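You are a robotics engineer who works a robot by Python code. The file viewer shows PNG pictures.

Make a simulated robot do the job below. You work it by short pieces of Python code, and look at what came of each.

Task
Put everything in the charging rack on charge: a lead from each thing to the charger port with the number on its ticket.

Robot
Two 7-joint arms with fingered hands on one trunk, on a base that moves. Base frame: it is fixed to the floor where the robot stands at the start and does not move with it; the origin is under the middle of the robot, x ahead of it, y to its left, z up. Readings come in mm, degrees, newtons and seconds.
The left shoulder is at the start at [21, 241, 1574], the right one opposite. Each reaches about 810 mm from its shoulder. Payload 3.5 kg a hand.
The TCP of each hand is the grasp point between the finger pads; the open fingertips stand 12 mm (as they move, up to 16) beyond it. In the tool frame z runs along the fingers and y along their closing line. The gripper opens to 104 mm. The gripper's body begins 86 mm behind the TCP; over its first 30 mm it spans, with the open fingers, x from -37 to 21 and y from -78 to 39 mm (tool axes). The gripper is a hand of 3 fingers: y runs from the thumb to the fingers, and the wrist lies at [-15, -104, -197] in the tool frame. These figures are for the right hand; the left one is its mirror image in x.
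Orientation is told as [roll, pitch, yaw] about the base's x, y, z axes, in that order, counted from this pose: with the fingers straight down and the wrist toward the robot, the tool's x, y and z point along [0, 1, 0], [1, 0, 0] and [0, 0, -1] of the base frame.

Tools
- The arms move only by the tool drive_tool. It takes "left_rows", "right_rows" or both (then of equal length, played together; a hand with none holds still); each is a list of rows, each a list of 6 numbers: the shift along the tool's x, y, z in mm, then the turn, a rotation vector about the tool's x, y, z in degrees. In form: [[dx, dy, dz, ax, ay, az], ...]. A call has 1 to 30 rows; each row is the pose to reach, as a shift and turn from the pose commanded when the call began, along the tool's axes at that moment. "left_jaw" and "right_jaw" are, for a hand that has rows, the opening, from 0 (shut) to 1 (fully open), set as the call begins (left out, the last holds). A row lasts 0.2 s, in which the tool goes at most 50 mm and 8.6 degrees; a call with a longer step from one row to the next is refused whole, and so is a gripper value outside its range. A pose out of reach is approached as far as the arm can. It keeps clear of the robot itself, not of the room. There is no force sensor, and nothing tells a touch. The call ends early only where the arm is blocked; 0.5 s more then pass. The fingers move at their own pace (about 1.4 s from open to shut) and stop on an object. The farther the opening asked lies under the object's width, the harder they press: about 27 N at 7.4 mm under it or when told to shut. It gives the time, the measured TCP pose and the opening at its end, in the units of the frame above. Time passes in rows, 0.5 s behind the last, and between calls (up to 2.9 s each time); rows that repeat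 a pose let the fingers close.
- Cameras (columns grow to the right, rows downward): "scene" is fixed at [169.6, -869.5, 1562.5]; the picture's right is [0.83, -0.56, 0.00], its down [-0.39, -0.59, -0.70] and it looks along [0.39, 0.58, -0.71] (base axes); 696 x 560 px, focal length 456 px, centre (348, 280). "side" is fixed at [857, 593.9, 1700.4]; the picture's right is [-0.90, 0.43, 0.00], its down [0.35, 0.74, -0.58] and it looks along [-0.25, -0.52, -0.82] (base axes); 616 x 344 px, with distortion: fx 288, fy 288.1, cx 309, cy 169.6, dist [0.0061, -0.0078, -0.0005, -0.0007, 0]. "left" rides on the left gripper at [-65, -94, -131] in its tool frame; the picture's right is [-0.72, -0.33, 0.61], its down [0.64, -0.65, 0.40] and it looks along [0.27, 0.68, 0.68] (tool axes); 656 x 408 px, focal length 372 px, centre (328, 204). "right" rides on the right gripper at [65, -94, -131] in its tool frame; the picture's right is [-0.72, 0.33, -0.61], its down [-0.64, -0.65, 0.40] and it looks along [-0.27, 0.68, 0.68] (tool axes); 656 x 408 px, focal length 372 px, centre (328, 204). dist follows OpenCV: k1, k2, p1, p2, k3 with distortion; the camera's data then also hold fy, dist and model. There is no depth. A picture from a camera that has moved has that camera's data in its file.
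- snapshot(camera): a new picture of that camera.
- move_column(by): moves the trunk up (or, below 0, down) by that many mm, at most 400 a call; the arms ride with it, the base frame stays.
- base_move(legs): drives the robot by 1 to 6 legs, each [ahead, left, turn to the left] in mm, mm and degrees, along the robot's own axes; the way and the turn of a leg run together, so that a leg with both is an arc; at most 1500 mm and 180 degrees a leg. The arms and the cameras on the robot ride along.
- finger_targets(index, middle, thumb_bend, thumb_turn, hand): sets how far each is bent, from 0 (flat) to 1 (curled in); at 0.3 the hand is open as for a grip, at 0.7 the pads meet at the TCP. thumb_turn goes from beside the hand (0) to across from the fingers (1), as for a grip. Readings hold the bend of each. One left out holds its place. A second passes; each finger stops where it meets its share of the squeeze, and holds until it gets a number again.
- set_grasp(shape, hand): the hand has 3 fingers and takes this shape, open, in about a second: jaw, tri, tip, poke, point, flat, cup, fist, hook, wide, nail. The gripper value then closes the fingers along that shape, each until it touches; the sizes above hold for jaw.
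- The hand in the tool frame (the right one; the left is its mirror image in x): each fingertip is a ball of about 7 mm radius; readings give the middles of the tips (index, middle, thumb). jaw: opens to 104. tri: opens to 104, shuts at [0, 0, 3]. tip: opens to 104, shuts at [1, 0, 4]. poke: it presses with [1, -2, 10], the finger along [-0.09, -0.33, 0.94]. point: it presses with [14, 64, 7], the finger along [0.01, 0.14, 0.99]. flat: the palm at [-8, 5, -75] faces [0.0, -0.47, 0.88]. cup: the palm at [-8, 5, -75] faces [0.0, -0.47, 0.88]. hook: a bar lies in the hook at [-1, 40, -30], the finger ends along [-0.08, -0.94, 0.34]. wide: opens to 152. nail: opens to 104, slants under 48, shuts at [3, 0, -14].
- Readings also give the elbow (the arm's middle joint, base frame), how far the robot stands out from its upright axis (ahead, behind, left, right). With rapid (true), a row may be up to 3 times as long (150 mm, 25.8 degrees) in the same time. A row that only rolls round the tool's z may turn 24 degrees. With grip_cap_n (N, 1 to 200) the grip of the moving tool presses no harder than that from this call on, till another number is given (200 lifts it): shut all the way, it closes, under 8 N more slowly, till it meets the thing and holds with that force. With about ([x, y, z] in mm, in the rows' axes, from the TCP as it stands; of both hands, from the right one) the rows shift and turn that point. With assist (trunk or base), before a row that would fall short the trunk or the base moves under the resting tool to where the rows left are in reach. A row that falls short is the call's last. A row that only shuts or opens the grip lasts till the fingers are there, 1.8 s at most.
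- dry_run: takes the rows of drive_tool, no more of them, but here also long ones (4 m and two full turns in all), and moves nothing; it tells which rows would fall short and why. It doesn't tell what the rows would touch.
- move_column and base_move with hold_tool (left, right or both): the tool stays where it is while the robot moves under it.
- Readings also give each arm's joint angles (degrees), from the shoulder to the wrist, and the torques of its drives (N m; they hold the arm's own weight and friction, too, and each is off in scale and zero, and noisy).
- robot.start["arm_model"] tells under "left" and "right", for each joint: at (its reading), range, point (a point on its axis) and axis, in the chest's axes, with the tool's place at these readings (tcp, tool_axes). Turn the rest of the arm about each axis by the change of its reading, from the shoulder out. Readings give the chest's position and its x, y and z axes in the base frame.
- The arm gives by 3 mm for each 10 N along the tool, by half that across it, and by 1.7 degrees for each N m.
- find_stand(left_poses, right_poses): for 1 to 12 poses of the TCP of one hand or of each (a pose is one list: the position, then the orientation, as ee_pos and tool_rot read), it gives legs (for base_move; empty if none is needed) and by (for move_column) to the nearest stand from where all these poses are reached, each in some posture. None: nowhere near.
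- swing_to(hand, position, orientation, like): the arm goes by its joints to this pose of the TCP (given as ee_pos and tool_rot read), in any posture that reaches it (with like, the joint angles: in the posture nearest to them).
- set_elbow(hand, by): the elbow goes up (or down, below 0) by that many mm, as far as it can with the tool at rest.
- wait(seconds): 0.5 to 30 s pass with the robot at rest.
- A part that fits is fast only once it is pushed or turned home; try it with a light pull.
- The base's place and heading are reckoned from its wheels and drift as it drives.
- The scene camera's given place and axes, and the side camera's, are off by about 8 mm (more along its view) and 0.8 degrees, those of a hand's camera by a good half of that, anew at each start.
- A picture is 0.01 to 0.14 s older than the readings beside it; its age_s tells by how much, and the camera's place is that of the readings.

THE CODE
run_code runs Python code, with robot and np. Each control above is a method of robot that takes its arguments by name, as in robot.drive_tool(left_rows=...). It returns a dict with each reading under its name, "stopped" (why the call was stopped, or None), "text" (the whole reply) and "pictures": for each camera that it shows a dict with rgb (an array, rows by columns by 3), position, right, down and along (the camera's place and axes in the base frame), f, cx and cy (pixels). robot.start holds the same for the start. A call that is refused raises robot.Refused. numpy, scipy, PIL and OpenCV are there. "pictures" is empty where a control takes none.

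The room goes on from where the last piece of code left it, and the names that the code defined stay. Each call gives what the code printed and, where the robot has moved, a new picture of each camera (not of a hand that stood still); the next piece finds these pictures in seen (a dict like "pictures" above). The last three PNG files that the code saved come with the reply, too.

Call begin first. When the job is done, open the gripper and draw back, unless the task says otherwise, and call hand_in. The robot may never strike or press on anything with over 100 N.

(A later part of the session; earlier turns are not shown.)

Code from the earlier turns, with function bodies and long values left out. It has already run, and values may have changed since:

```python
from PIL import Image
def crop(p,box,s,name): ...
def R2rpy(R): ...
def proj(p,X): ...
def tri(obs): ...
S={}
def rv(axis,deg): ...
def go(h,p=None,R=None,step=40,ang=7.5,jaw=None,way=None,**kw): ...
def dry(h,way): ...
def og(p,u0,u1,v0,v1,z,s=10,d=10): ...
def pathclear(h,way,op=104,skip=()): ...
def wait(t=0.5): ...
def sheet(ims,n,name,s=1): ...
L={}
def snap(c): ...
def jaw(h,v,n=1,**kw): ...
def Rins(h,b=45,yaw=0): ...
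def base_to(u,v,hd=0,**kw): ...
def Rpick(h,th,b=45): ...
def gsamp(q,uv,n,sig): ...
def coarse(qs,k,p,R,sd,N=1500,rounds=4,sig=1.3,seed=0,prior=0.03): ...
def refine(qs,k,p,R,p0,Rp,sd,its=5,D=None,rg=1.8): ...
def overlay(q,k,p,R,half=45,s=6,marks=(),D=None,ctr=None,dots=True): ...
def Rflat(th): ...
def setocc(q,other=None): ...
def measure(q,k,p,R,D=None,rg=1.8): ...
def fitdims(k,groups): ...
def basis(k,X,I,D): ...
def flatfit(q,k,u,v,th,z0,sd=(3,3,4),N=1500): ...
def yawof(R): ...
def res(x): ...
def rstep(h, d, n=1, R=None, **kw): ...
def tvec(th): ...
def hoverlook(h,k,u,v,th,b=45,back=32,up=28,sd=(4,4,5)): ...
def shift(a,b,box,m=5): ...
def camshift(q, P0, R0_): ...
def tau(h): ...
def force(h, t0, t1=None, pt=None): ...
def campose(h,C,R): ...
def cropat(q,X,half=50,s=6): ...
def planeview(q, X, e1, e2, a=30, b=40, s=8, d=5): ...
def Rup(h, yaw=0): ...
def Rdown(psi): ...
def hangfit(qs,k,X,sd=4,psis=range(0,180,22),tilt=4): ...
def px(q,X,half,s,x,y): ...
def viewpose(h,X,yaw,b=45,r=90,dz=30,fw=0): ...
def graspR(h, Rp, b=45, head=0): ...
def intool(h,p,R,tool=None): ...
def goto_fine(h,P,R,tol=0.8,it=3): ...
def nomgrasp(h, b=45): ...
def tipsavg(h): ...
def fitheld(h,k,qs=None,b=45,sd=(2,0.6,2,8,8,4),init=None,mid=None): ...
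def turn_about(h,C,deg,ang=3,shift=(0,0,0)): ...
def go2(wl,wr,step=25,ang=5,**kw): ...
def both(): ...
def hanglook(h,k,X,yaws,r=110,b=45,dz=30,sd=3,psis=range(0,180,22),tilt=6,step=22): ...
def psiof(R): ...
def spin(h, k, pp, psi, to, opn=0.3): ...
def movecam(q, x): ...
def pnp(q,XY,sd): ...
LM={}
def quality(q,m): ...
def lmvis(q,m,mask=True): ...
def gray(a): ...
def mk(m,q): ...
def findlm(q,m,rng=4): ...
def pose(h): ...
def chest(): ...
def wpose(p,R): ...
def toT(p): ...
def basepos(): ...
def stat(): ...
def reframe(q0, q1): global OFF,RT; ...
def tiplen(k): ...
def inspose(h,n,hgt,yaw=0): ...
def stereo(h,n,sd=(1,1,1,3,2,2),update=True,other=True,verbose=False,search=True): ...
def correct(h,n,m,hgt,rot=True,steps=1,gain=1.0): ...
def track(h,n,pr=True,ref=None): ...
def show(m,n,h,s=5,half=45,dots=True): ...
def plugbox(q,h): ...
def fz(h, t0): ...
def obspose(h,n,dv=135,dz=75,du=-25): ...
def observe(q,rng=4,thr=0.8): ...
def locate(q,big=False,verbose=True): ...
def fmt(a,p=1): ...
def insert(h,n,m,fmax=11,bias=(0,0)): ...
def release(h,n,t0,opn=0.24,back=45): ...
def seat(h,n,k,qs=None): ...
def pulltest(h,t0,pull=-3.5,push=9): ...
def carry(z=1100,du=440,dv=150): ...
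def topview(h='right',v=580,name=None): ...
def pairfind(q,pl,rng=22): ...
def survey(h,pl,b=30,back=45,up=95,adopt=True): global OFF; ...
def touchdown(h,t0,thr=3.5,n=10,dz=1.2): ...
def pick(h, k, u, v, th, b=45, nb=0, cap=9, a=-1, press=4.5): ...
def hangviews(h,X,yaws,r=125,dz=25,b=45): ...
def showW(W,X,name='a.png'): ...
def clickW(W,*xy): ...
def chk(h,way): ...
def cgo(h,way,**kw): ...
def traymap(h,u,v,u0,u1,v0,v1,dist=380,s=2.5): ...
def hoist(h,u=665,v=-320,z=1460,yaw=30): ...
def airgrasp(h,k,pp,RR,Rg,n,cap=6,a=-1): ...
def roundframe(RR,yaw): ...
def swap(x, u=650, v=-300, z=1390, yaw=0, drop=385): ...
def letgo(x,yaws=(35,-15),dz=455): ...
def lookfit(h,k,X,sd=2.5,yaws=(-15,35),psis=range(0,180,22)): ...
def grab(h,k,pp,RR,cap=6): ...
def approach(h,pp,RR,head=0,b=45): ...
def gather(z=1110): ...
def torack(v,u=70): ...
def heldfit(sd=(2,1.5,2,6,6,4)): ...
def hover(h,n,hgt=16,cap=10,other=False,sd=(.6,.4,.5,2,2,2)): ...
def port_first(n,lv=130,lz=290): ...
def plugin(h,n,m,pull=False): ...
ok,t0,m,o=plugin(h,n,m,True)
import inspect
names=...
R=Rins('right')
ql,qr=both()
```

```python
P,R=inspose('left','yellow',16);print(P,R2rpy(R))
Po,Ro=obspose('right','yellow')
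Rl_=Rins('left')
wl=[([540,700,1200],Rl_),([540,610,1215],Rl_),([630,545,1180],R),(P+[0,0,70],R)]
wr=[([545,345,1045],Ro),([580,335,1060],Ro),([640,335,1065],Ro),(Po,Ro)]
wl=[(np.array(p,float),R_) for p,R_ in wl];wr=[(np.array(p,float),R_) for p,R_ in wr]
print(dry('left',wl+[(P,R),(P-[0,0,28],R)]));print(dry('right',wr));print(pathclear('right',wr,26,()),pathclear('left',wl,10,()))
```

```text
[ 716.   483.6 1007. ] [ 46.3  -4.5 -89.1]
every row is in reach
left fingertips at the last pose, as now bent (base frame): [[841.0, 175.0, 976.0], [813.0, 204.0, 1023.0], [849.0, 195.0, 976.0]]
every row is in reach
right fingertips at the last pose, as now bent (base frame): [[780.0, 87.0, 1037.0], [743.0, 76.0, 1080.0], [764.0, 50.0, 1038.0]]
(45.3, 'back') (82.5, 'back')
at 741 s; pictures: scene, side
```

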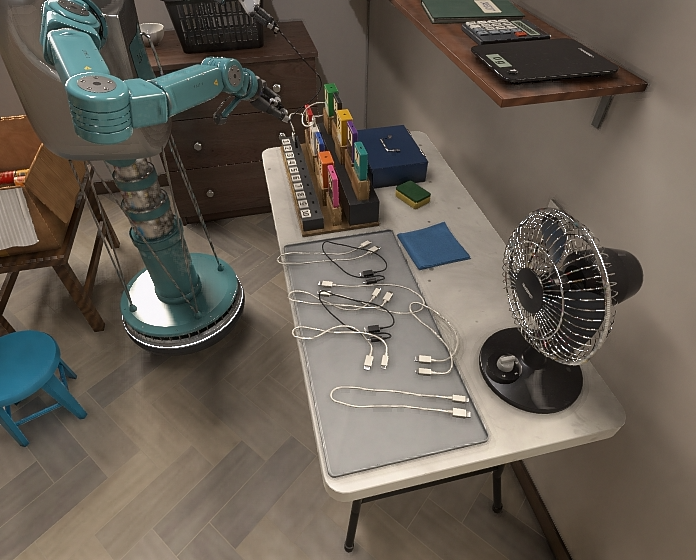

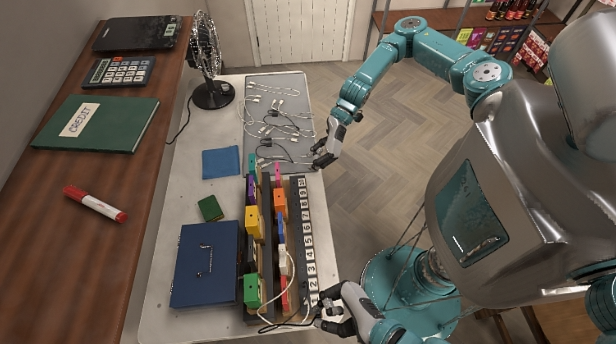

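```python
wl[0]=(np.array([535,700,1185.]),Rl_);wl[1]=(np.array([540,600,1200.]),Rl_)
go2(wl[:2],wr[:2],step=18);wait(.5)
ql,qr=both();sheet([ql,qr],2,'a.png');print(S['left_opening'])
```

```text
6.0
at 744 s; pictures: scene, right, left, side, a.png
```

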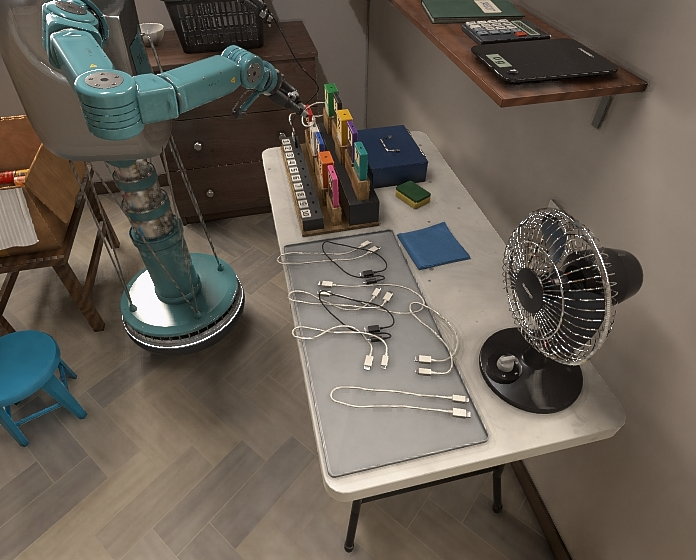

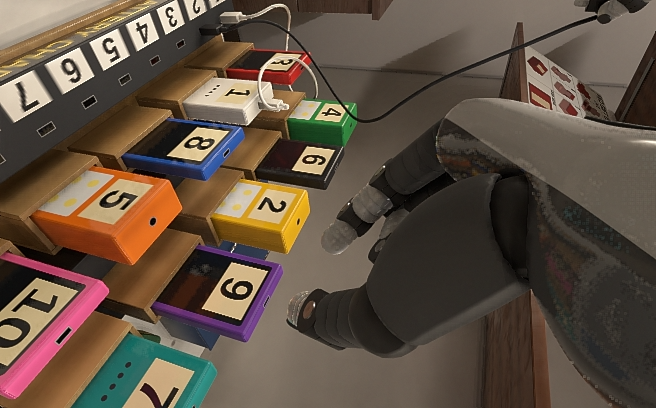

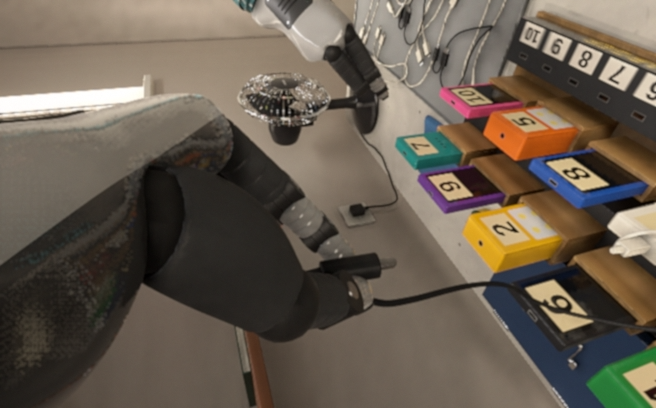

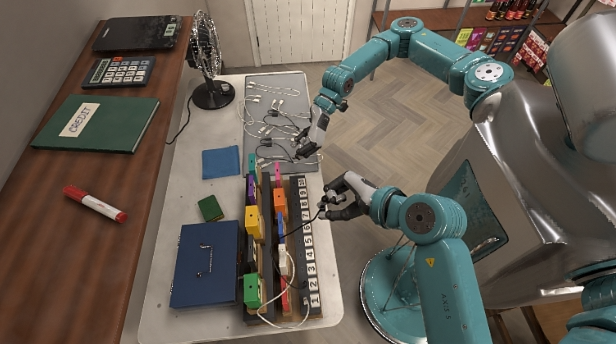

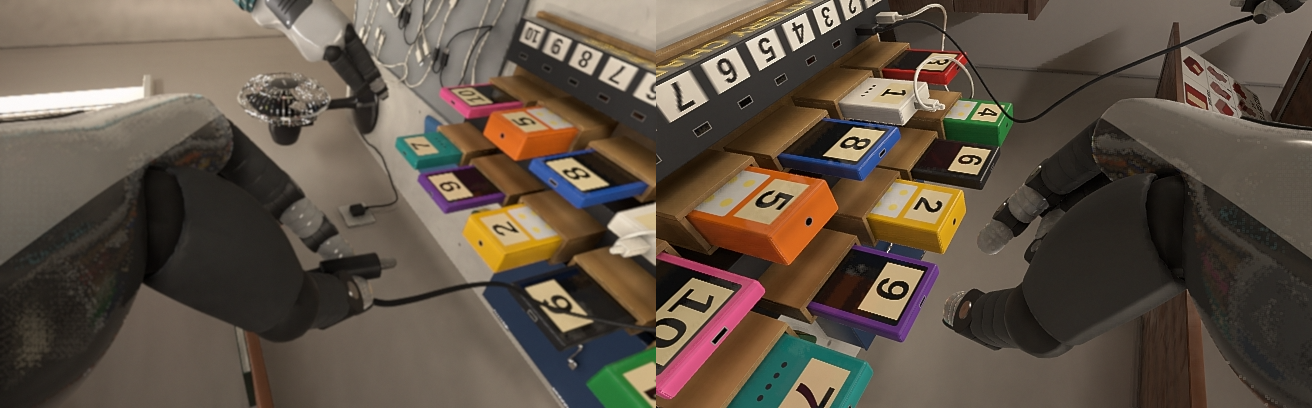

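```python
go2(wl[2:],wr[2:],step=18);wait(.3)
ql,qr=both();sheet([ql,qr],2,'a.png');print(S['left_opening'])
go('left',P,R,step=10)
m=hover('left','yellow',other=True,sd=(1,.6,.8,2,3,3));sheet(m['o'],2,'b.png')
```

```text
Traceback (most recent call last):
  File "code107", line 2, in <module>
    go2(wl[2:],wr[2:],step=18);wait(.3)
                               ~~~~^^^^
  File "code14", line 10, in wait
    def wait(t=0.5): return upd(robot.wait(seconds=t))
                                ~~~~~~~~~~^^^^^^^^^^^
Refused: 0.3 is not a number from 0.5 to 30
at 748 s; pictures: scene, right, left, side
```

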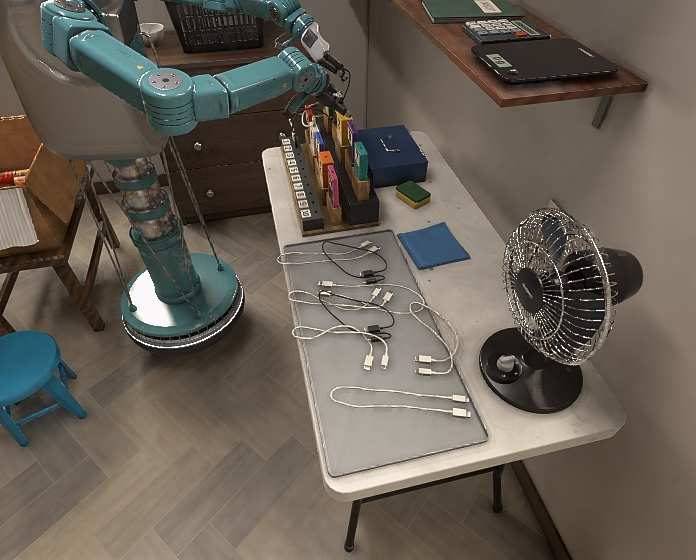

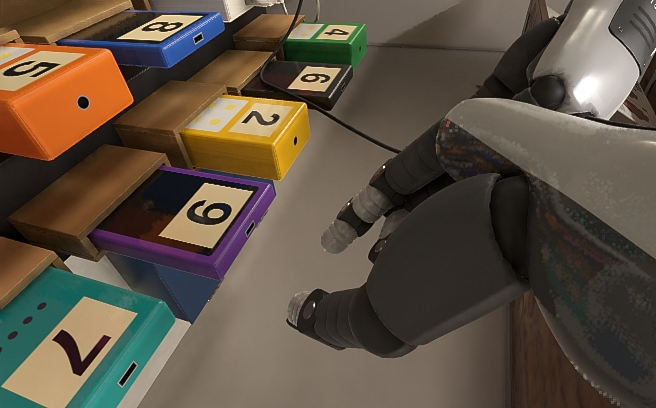

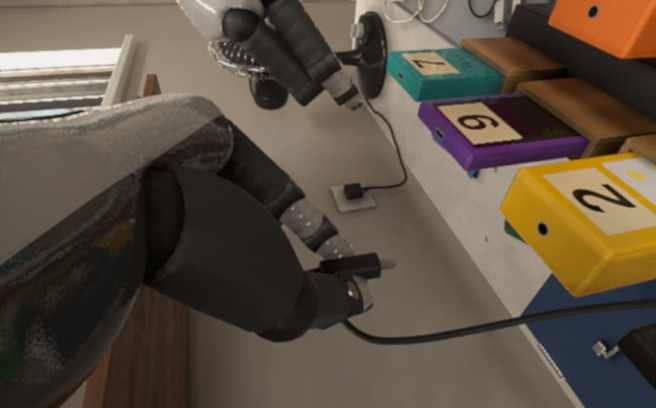

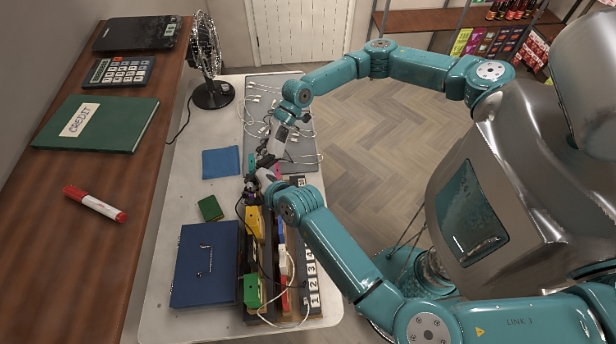

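```python
go('left',P,R,step=10)
m=hover('left','yellow',other=True,sd=(1,.6,.8,2,3,3));sheet(m['o'],2,'b.png');print([q['nlm'] for q in m['qs']])
```

```text
Traceback (most recent call last):
  File "code97", line 3, in hover
    jaw(h,0,n=3,grip_cap_n=cap);wait(.5);m=stereo(h,n,sd=sd,other=other);return m
                                           ~~~~~~^^^^^^^^^^^^^^^^^^^^^^^
  File "code71", line 9, in stereo
    ql,qr=both();q={'left':ql,'right':qr};a=locate(q[h],verbose=verbose);qs=[a]
                                            ~~~~~~^^^^^^^^^^^^^^^^^^^^^^
  File "code81", line 24, in locate
    XY,N=observe(q1,4 if it==0 else 2)
         ~~~~~~~^^^^^^^^^^^^^^^^^^^^^^
  File "code81", line 12, in observe
    d=q['position']-L[n]
                    ~^^^
KeyError: 'upd'
at 751 s; pictures: scene, left, side
```

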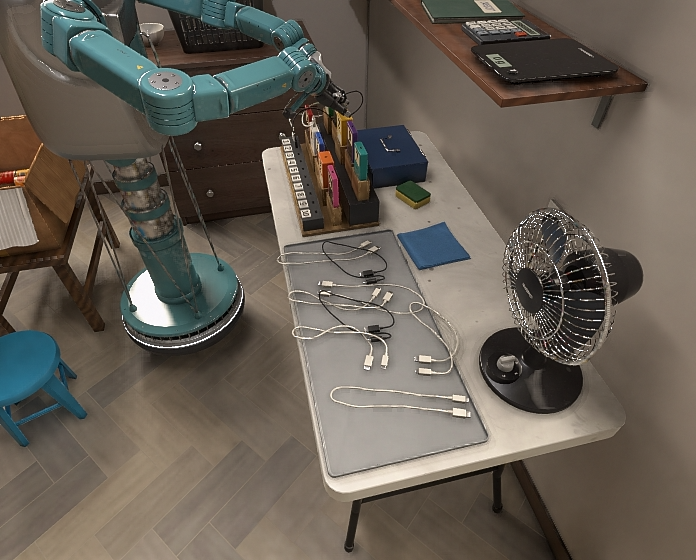

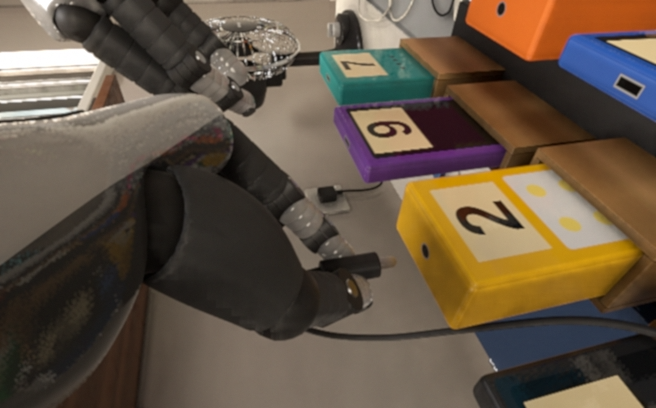

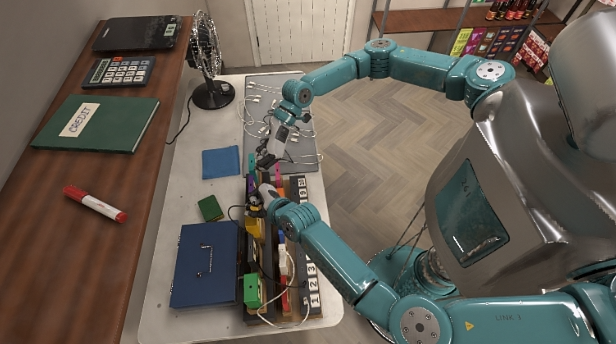

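```python
print(list(LM.keys()) if isinstance(LM,dict) else type(LM))
names=[n for n in L]
m=stereo('left','yellow',sd=(1,.6,.8,2,3,3),other=True,verbose=True);sheet(m['o'],2,'b.png');print([q['nlm'] for q in m['qs']])
```

```text
['l1', 'l2', 'l3', 'l4', 'l5', 'l6', 'l7', 'l8', 'l9', 'l10', 'tgreen', 'tblack', 'tyellow', 'tpurple', 'tteal', 'tred', 'twhite', 'tblue', 'torange', 'tpink']
loc left [-0.4  2.3 -0.6] yaw -0.08 5 bad [] sd [0.12, 0.08, 0.1]
loc right [-0.9  2.4 -0.1] yaw -0.06 11 bad [] sd [0.16, 0.05, 0.09]
tip [ 1.19  1.63 15.84] rot [0.4 0.4 0.1] slip [-0.1  0.1 -0.7 -0.   0.6  0.4] rms 0.28 98
[5, 11]
at 751 s; pictures: b.png
```

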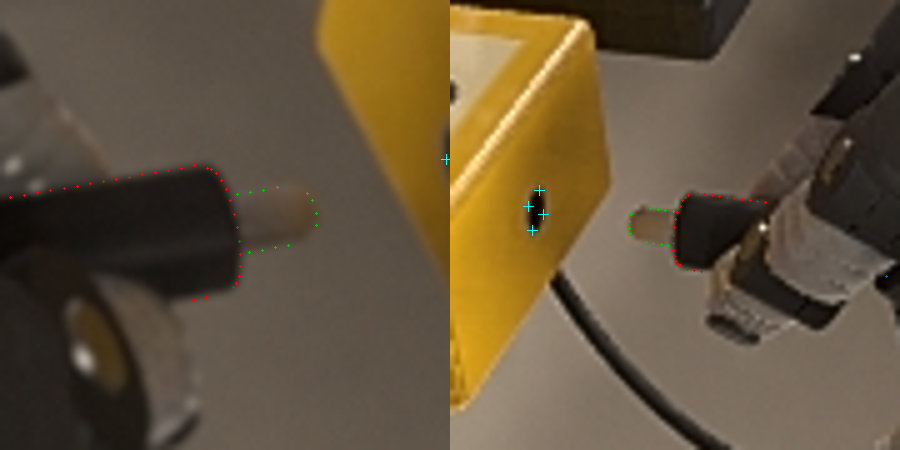

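```python
ok,t0,m,o=plugin('left','yellow',m);print(ok);sheet(o,3,'b.png')
```

```text
aim [-0.7 -0.3 3.5] [-0.5 0.1 2.6] lm 6
[-0.6 0.1 0.9] f-0 s[0 -0] | [0.3 -0.0 -0.2] f0 s[-0 -0] | [0.3 -0.0 -1.3] f1 s[-0 0] | [0.5 -0.6 -3.0] f3 s[-1 1] | [0.5 -0.7 -3.5] f3 s[-1 1] | [0.6 -0.3 -4.2] f4 s[-2 1] | [0.6 -0.4 -5.3] f6 s[-2 1] | [0.6 -0.3 -5.6] f7 s[-3 1] | [-0.3 -0.7 -6.5] f8 s[-3 1] | [-1.1 -0.4 -8.8] f7 s[-2 1] | [0.0 -0.2 -10.4] f7 s[-2 0] | [0.1 -0.0 -10.8] f9 s[-2 0] | [0.2 -0.1 -11.0] f10 s[-2 0] | [0.2 0.0 -11.8] f11 s[-4 0] | [1.1 0.4 -15.4] f9 s[-12 -1]
seat yellow gap -0.66 0.34 83
True
at 767 s; pictures: scene, left, side, b.png
```

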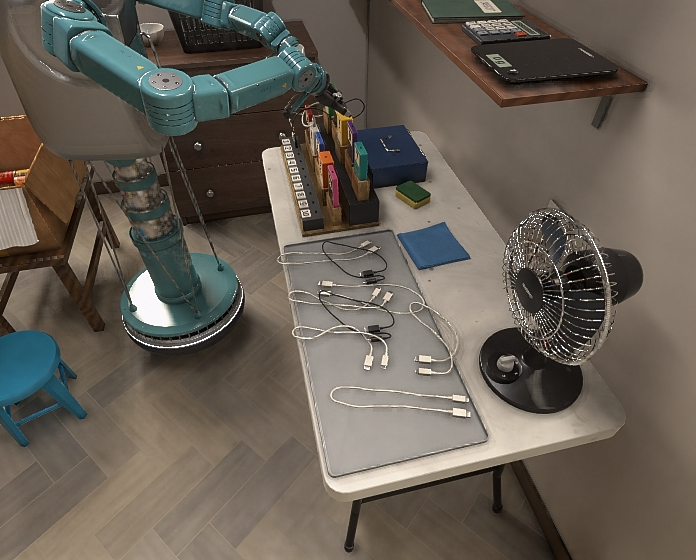

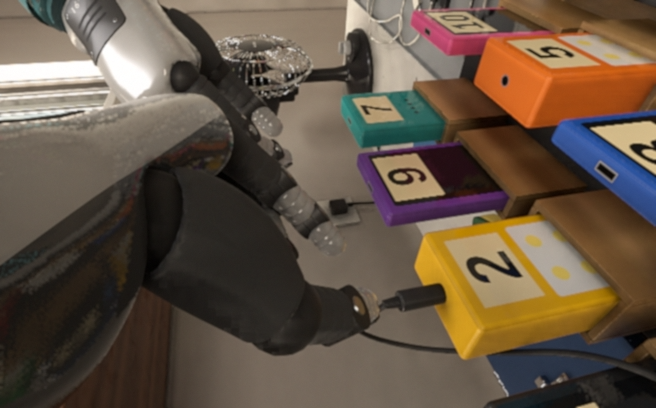

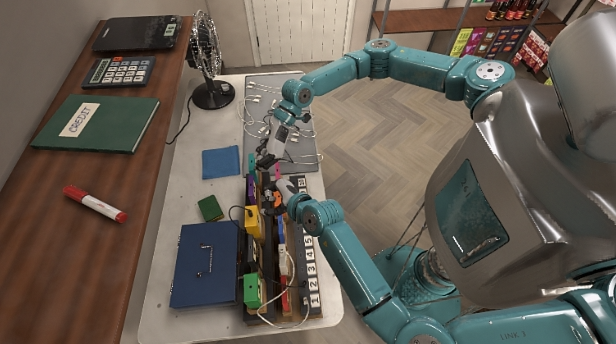

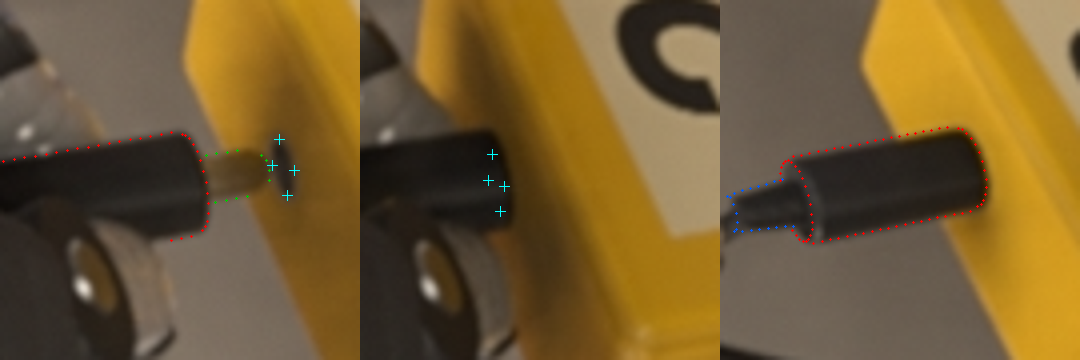

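```python
a,b=carry()
pl_=pose('left')[0];pr_=pose('right')[0]
go2([(pl_+[-50,10,50],Rins('left')),a],[(pr_+[-50,0,40],Rins('right')),b],step=30)
q=topview('right',560);crop(q,(0,0,440,408),2,'a.png');print(q['nlm'])
```

```text
19
at 774 s; pictures: scene, right, left, side, a.png
```

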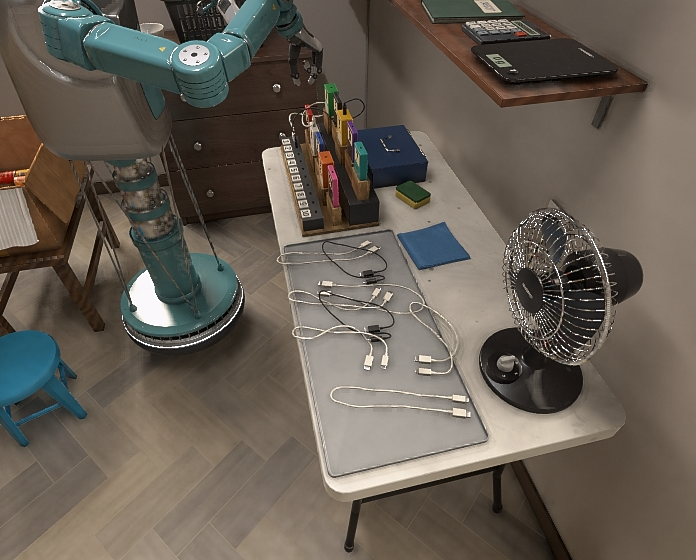

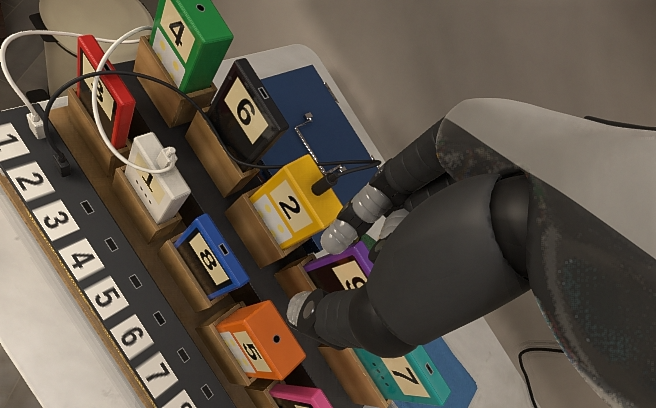

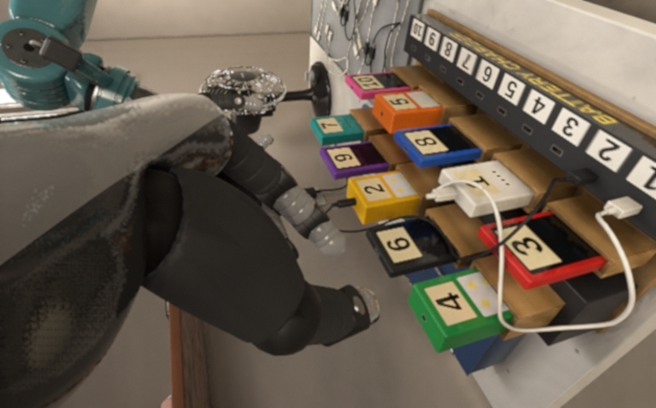

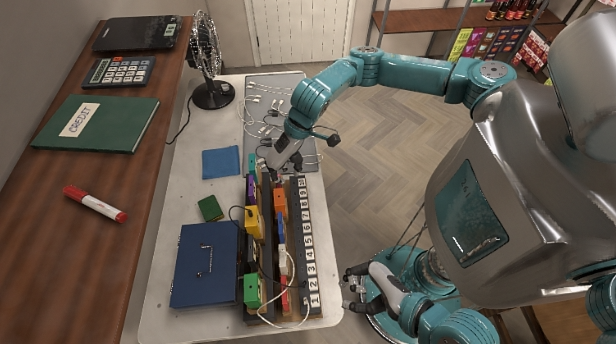

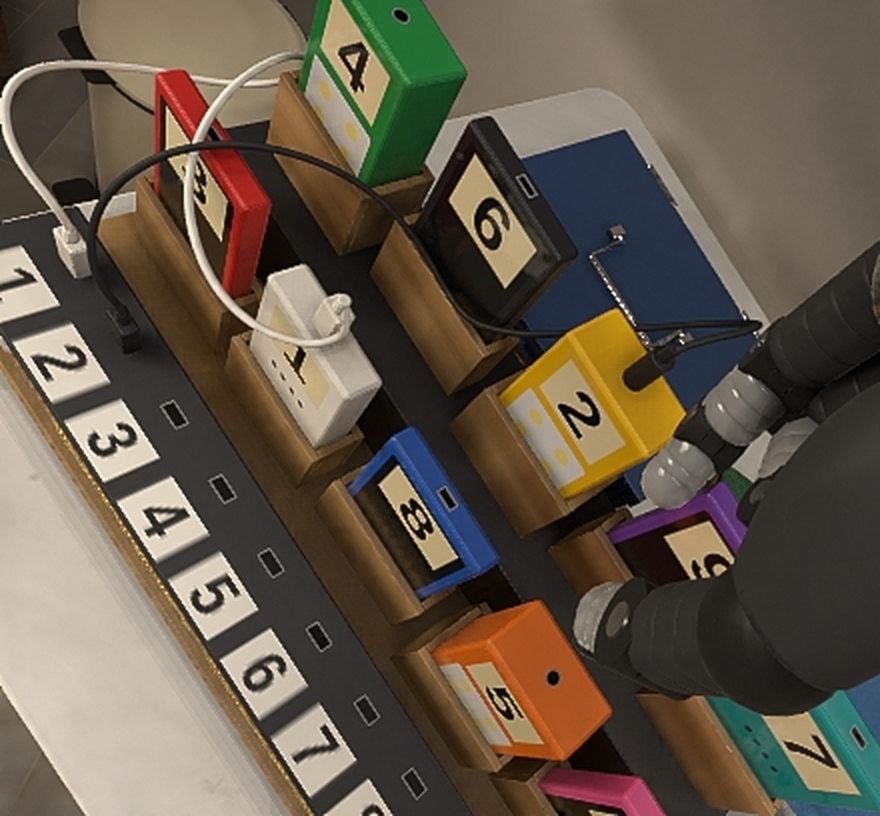

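```python
Xr=L['red']
wr=[([560,480,1100],Rins('right')),(Xr+[-45,-105,95],Rins('right'))]
wl=[([540,780,1080],Rins('left')),(Xr+[-45,95,85],Rins('left'))]
wl=[(np.array(p,float),R_) for p,R_ in wl];wr=[(np.array(p,float),R_) for p,R_ in wr]
chk('left',wl);chk('right',wr);print(pathclear('right',wr,26,()),pathclear('left',wl,26,()))
go2(wl,wr,step=30);wait(.5)
ql,qr=both();ql,qr=locate(ql),locate(qr)
sheet([cropat(ql,Xr,100,4),cropat(qr,Xr,100,4)],2,'a.png');print(proj(ql,Xr),proj(qr,Xr))
```

```text
(81.6, 'front') (79.2, 'front')
loc left [-1.4  2.1  0.2] yaw -0.06 11 bad [] sd [0.22, 0.16, 0.25]
loc right [-0.3  2.2 -0.6] yaw 0.15 4 bad [] sd [0.43, 0.24, 0.28]
[395.7 187.3] [263.1 176.9]
at 780 s; pictures: scene, right, left, side, a.png
```

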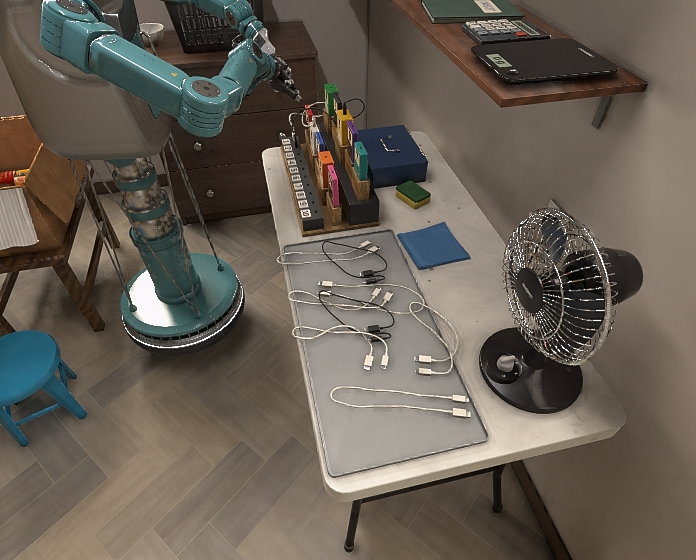

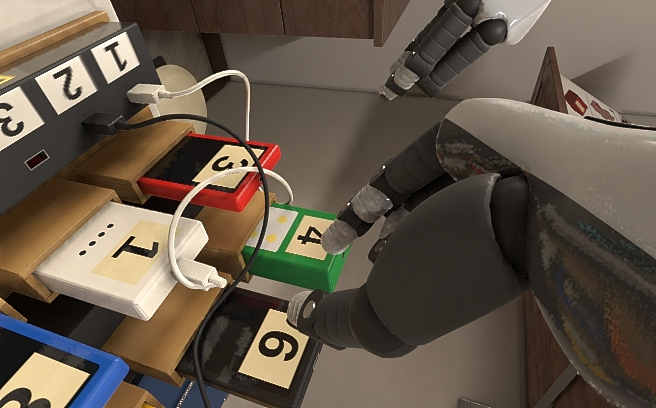

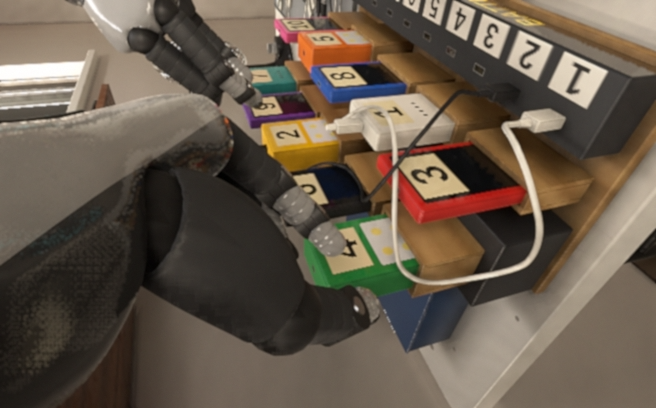

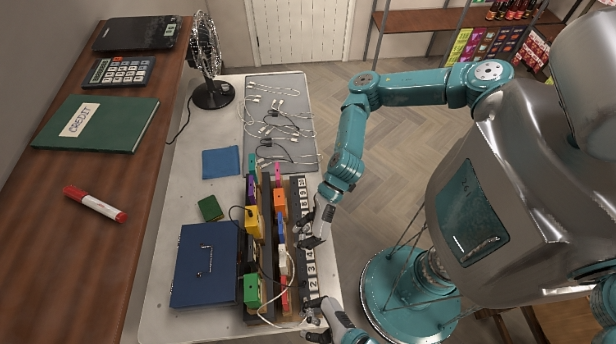

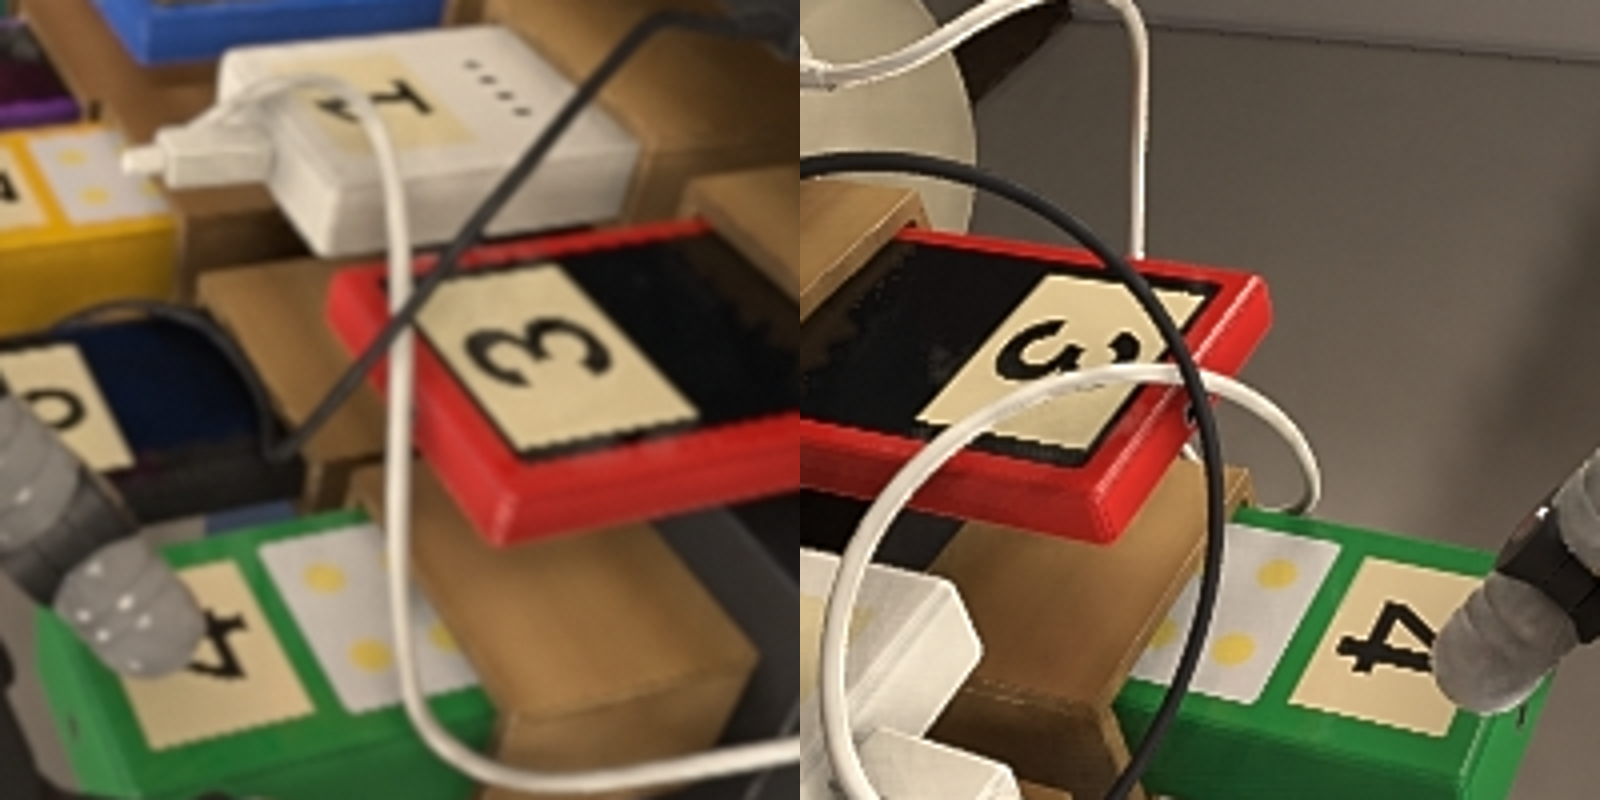

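```python
def curve3(qa,A,qb,B):
    # A: points on the cord in view a; B: polyline in view b
    B=np.array(B,float);t=np.linspace(0,len(B)-1,400);Bd=np.stack([np.interp(t,np.arange(len(B)),B[:,i]) for i in(0,1)],1);out=[]
    for a in A:
        r=[tri([(qa,*a),(qb,*b)]) for b in Bd];e=np.array([x[1][0] for x in r]);i=e.argmin();out.append(r[i][0]);print(np.round(r[i][0]),e[i],Bd[i].round())
    return np.array(out)
print('black');curve3(ql,[(455,95),(430,125),(410,150),(395,167),(380,185),(368,198)],qr,[(125,125),(170,116),(210,122),(240,140),(260,168),(267,200),(262,240),(245,270),(215,305),(198,345)])
print('white');curve3(ql,[(375,106),(391,120),(395,150),(395,185),(395,220),(396,255),(410,277)],qr,[(200,288),(178,275),(171,245),(177,212),(200,185),(230,172),(262,170),(285,183),(293,200)])
sheet([og(q_,610,760,540,740,902,4,10) for q_ in(ql,qr,q)],3,'a.png')
```

```text
black
[576. 652. 855.] 0.0 [169. 116.]
[590. 667. 881.] 0.1 [218. 127.]
[606. 671. 895.] 0.0 [244. 146.]
[621. 669. 904.] 0.0 [258. 165.]
[643. 663. 909.] 0.0 [265. 193.]
[670. 647. 909.] 0.0 [263. 231.]
white
[611. 595. 888.] 0.0 [176. 219.]
[619. 607. 877.] 0.0 [177. 212.]
[658. 600. 862.] 0.0 [173. 253.]
[700. 605. 855.] 0.0 [188. 281.]
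[654. 692. 908.] 0.0 [282. 181.]
[682. 704. 907.] 0.1 [291. 197.]
[695. 718. 899.] 0.0 [291. 197.]
at 780 s; pictures: none, as the robot has not moved
```

```python
cgo('left',[([560,860,1020],Rins('left')),([590,930,1010],Rins('left'))])
Rs=rv([0,1,0],-5)@Rpick('right',90,0);print(Rs)
jaw('right',0.23)
off=np.array([-0.7,2.2,0])  # seen minus read
way=[([600,660,1020],Rs),([634,724,975],Rs),(np.array([637,722,935.])-off,Rs)]
cgo('right',way,margin=5,skip=('front','back'),step=20);wait(.5)
ql,qr=both();qr=locate(qr);print(S['right_fingertips']);sheet([ql,qr],2,'a.png')
```

```text
go err left 4.7 0.4
[[ 0.   1.   0.1]
 [ 1.  -0.   0. ]
 [ 0.   0.1 -1. ]]
[[0.6, 18.7, 3.9], [-8.9, -4.0, -48.4], [0.0, -19.7, 2.7]]
at 787 s; pictures: scene, right, left, side, a.png
```

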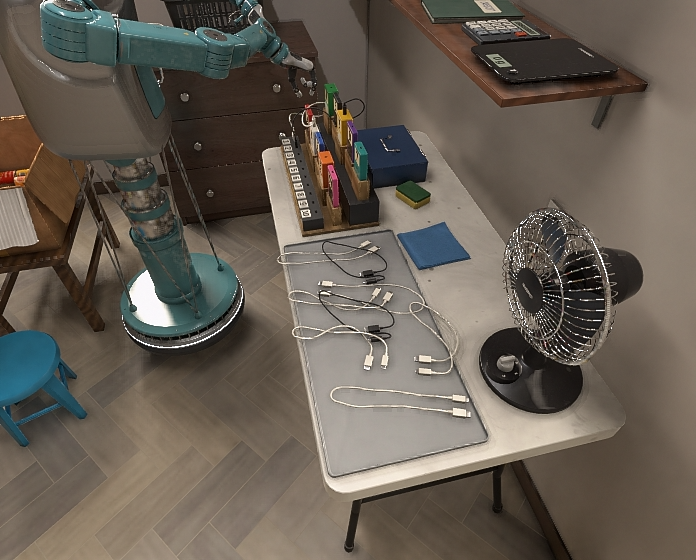

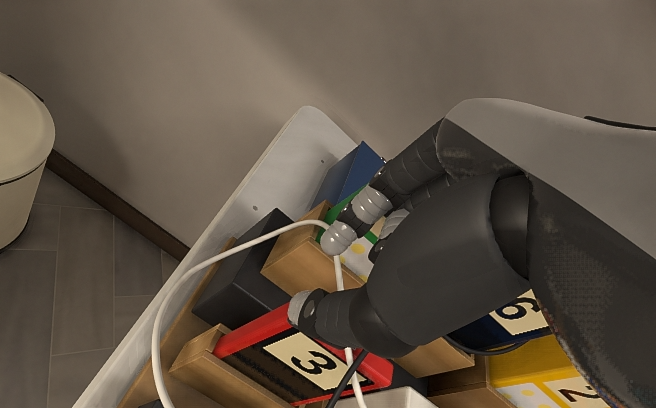

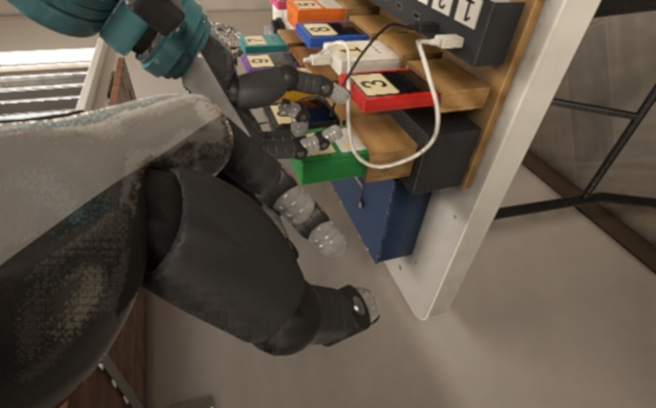

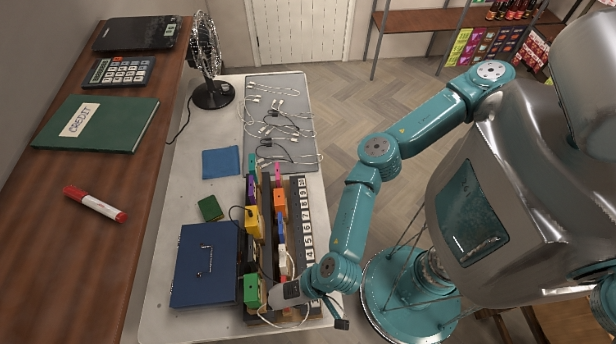

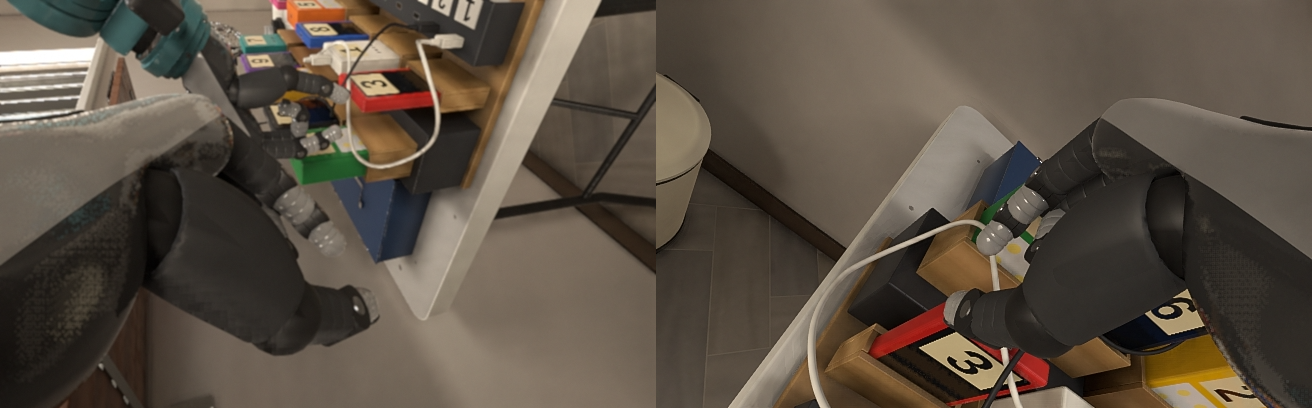

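```python
go('right',np.array([637,722,908.])-off,Rs,step=8);t0=tau('right')
o=[]
for v in(690,660,634):
    go('right',np.array([637,v,908.])-off,Rs,step=6);q_=snap('left');o.append(cropat(q_,L['red'],70,4));print(pose('right')[0],(tau('right')-t0).round(1))
o.append(Image.fromarray(snap('right')['rgb']))
sheet(o,2,'a.png')
```

```text
[638.  686.7 907.5] [ 0.5 -0.1  1.  -0.8  0.  -0.1 -0. ]
[637.2 659.2 910.2] [ 0.6  1.5  1.9 -0.2  0.  -0.2  0. ]
[637.  629.6 907.3] [ 0.7  1.8  2.2 -0.4  0.1  0.1 -0.1]
at 793 s; pictures: scene, right, side, a.png
```

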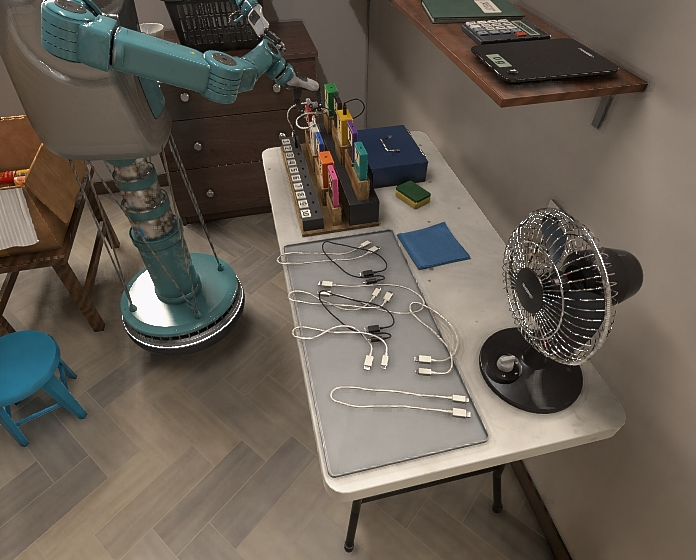

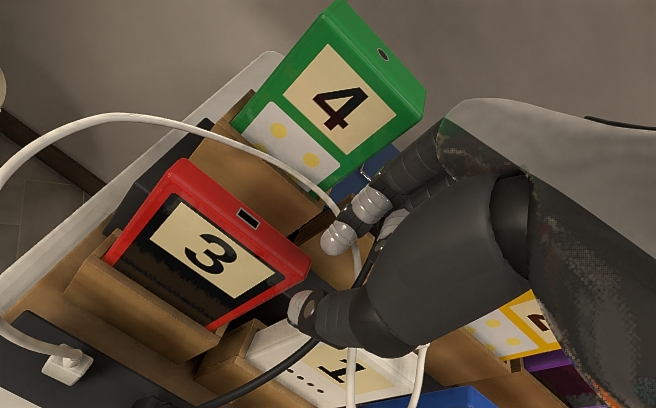

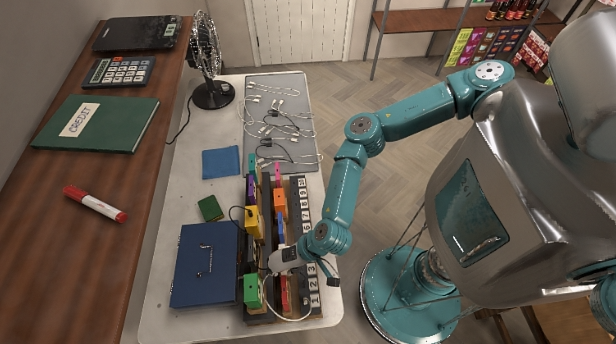

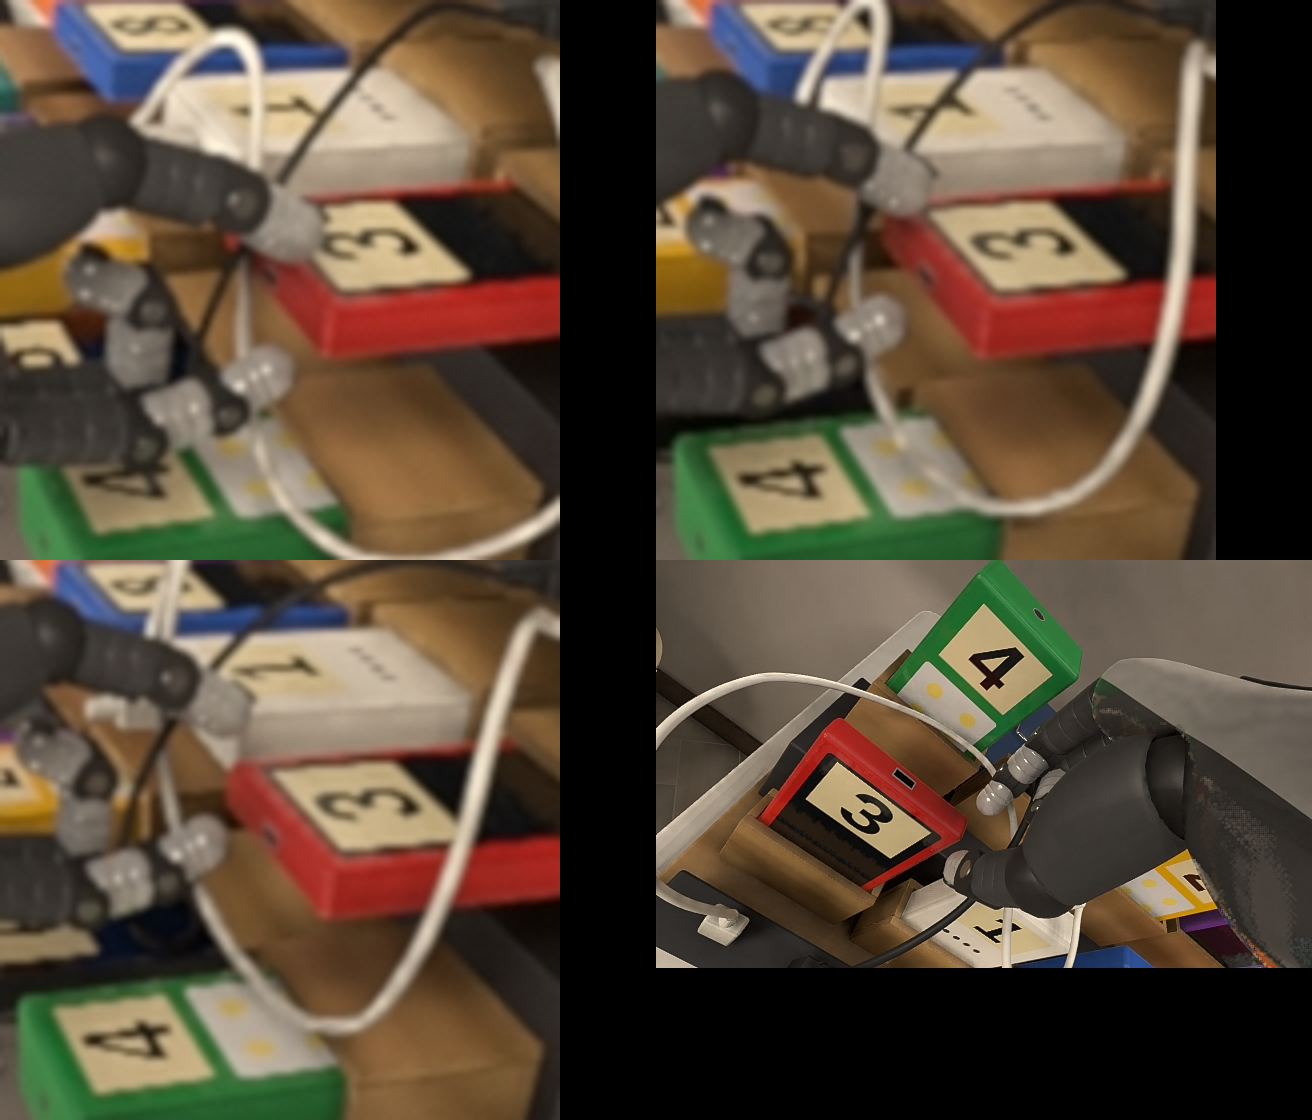

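```python
go('right',np.array([637,629,896.])-off,Rs,step=6);wait(1)
go('right',np.array([637,640,915.])-off,Rs,step=6);go('right',np.array([634,645,965.])-off,Rs,step=12);wait(1.5)
q1=snap('right');q2=snap('left')
sheet([q1,cropat(q2,L['red'],68,3)],2,'a.png')
```

```text
at 798 s; pictures: scene, right, side, a.png
```

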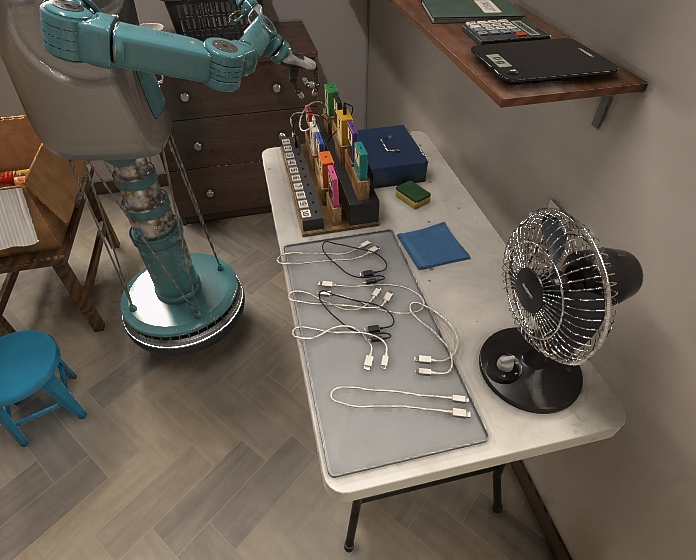

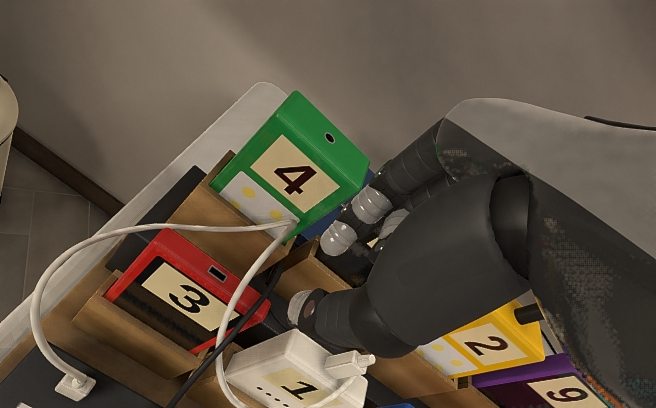

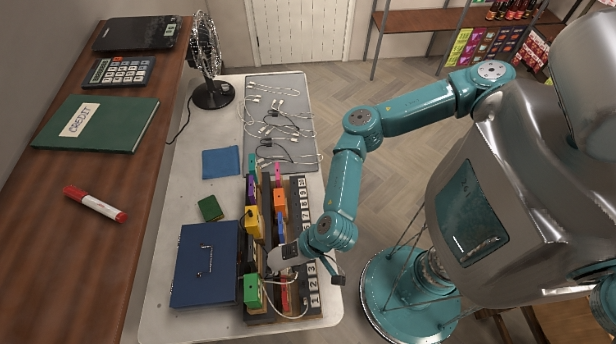

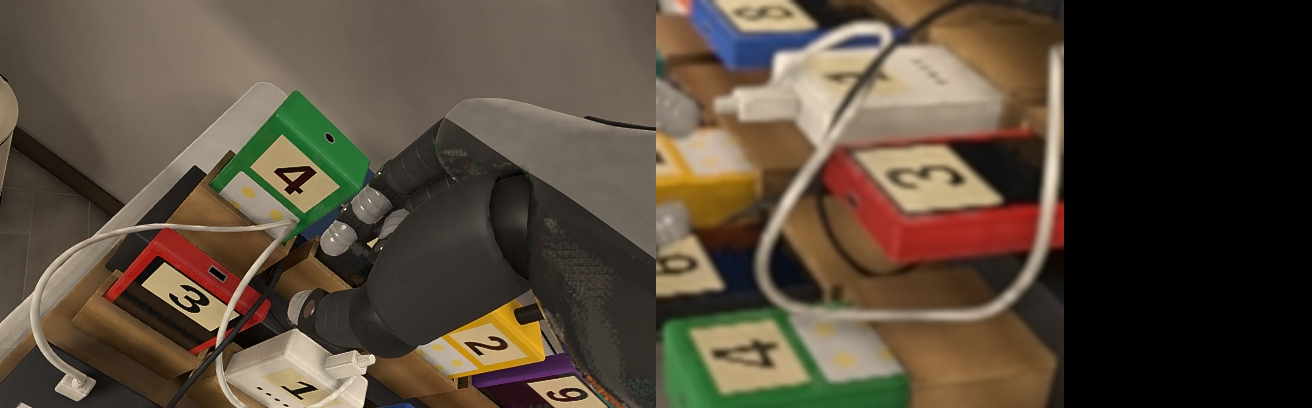

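```python
a,b=carry()
cgo('right',[([610,620,1040],Rs),([540,500,1090],Rins('right')),b],skip=('front','back'),step=30)
cgo('left',[([540,850,1060],Rins('left')),a],step=30)
base_to(70,-250);base_to(170,-250);stat()
q,im=traymap('left',720,-330,560,820,-440,-180);im.save('a.png')
```

```text
go err right 4.2 0.5
go err left 4.7 0.3
base [ 170.5 -250.9] 0.1 chest [ 199.3 -250.3 1267. ] t 811.0
left [ 608.1 -101.  1095.8] rpy [ 45.  -0. -91.] open 23.3 q [ 75  67 -73 138  58 -45 -26] elb [ 358.  253. 1224.]
right [ 606.  -401.3 1101.2] rpy [-45.   0.  89.] open 25.7 q [ 108   67 -108  140   50  -36  -11] elb [ 364. -757. 1288.]
at 814 s; pictures: scene, right, left, side, a.png
```

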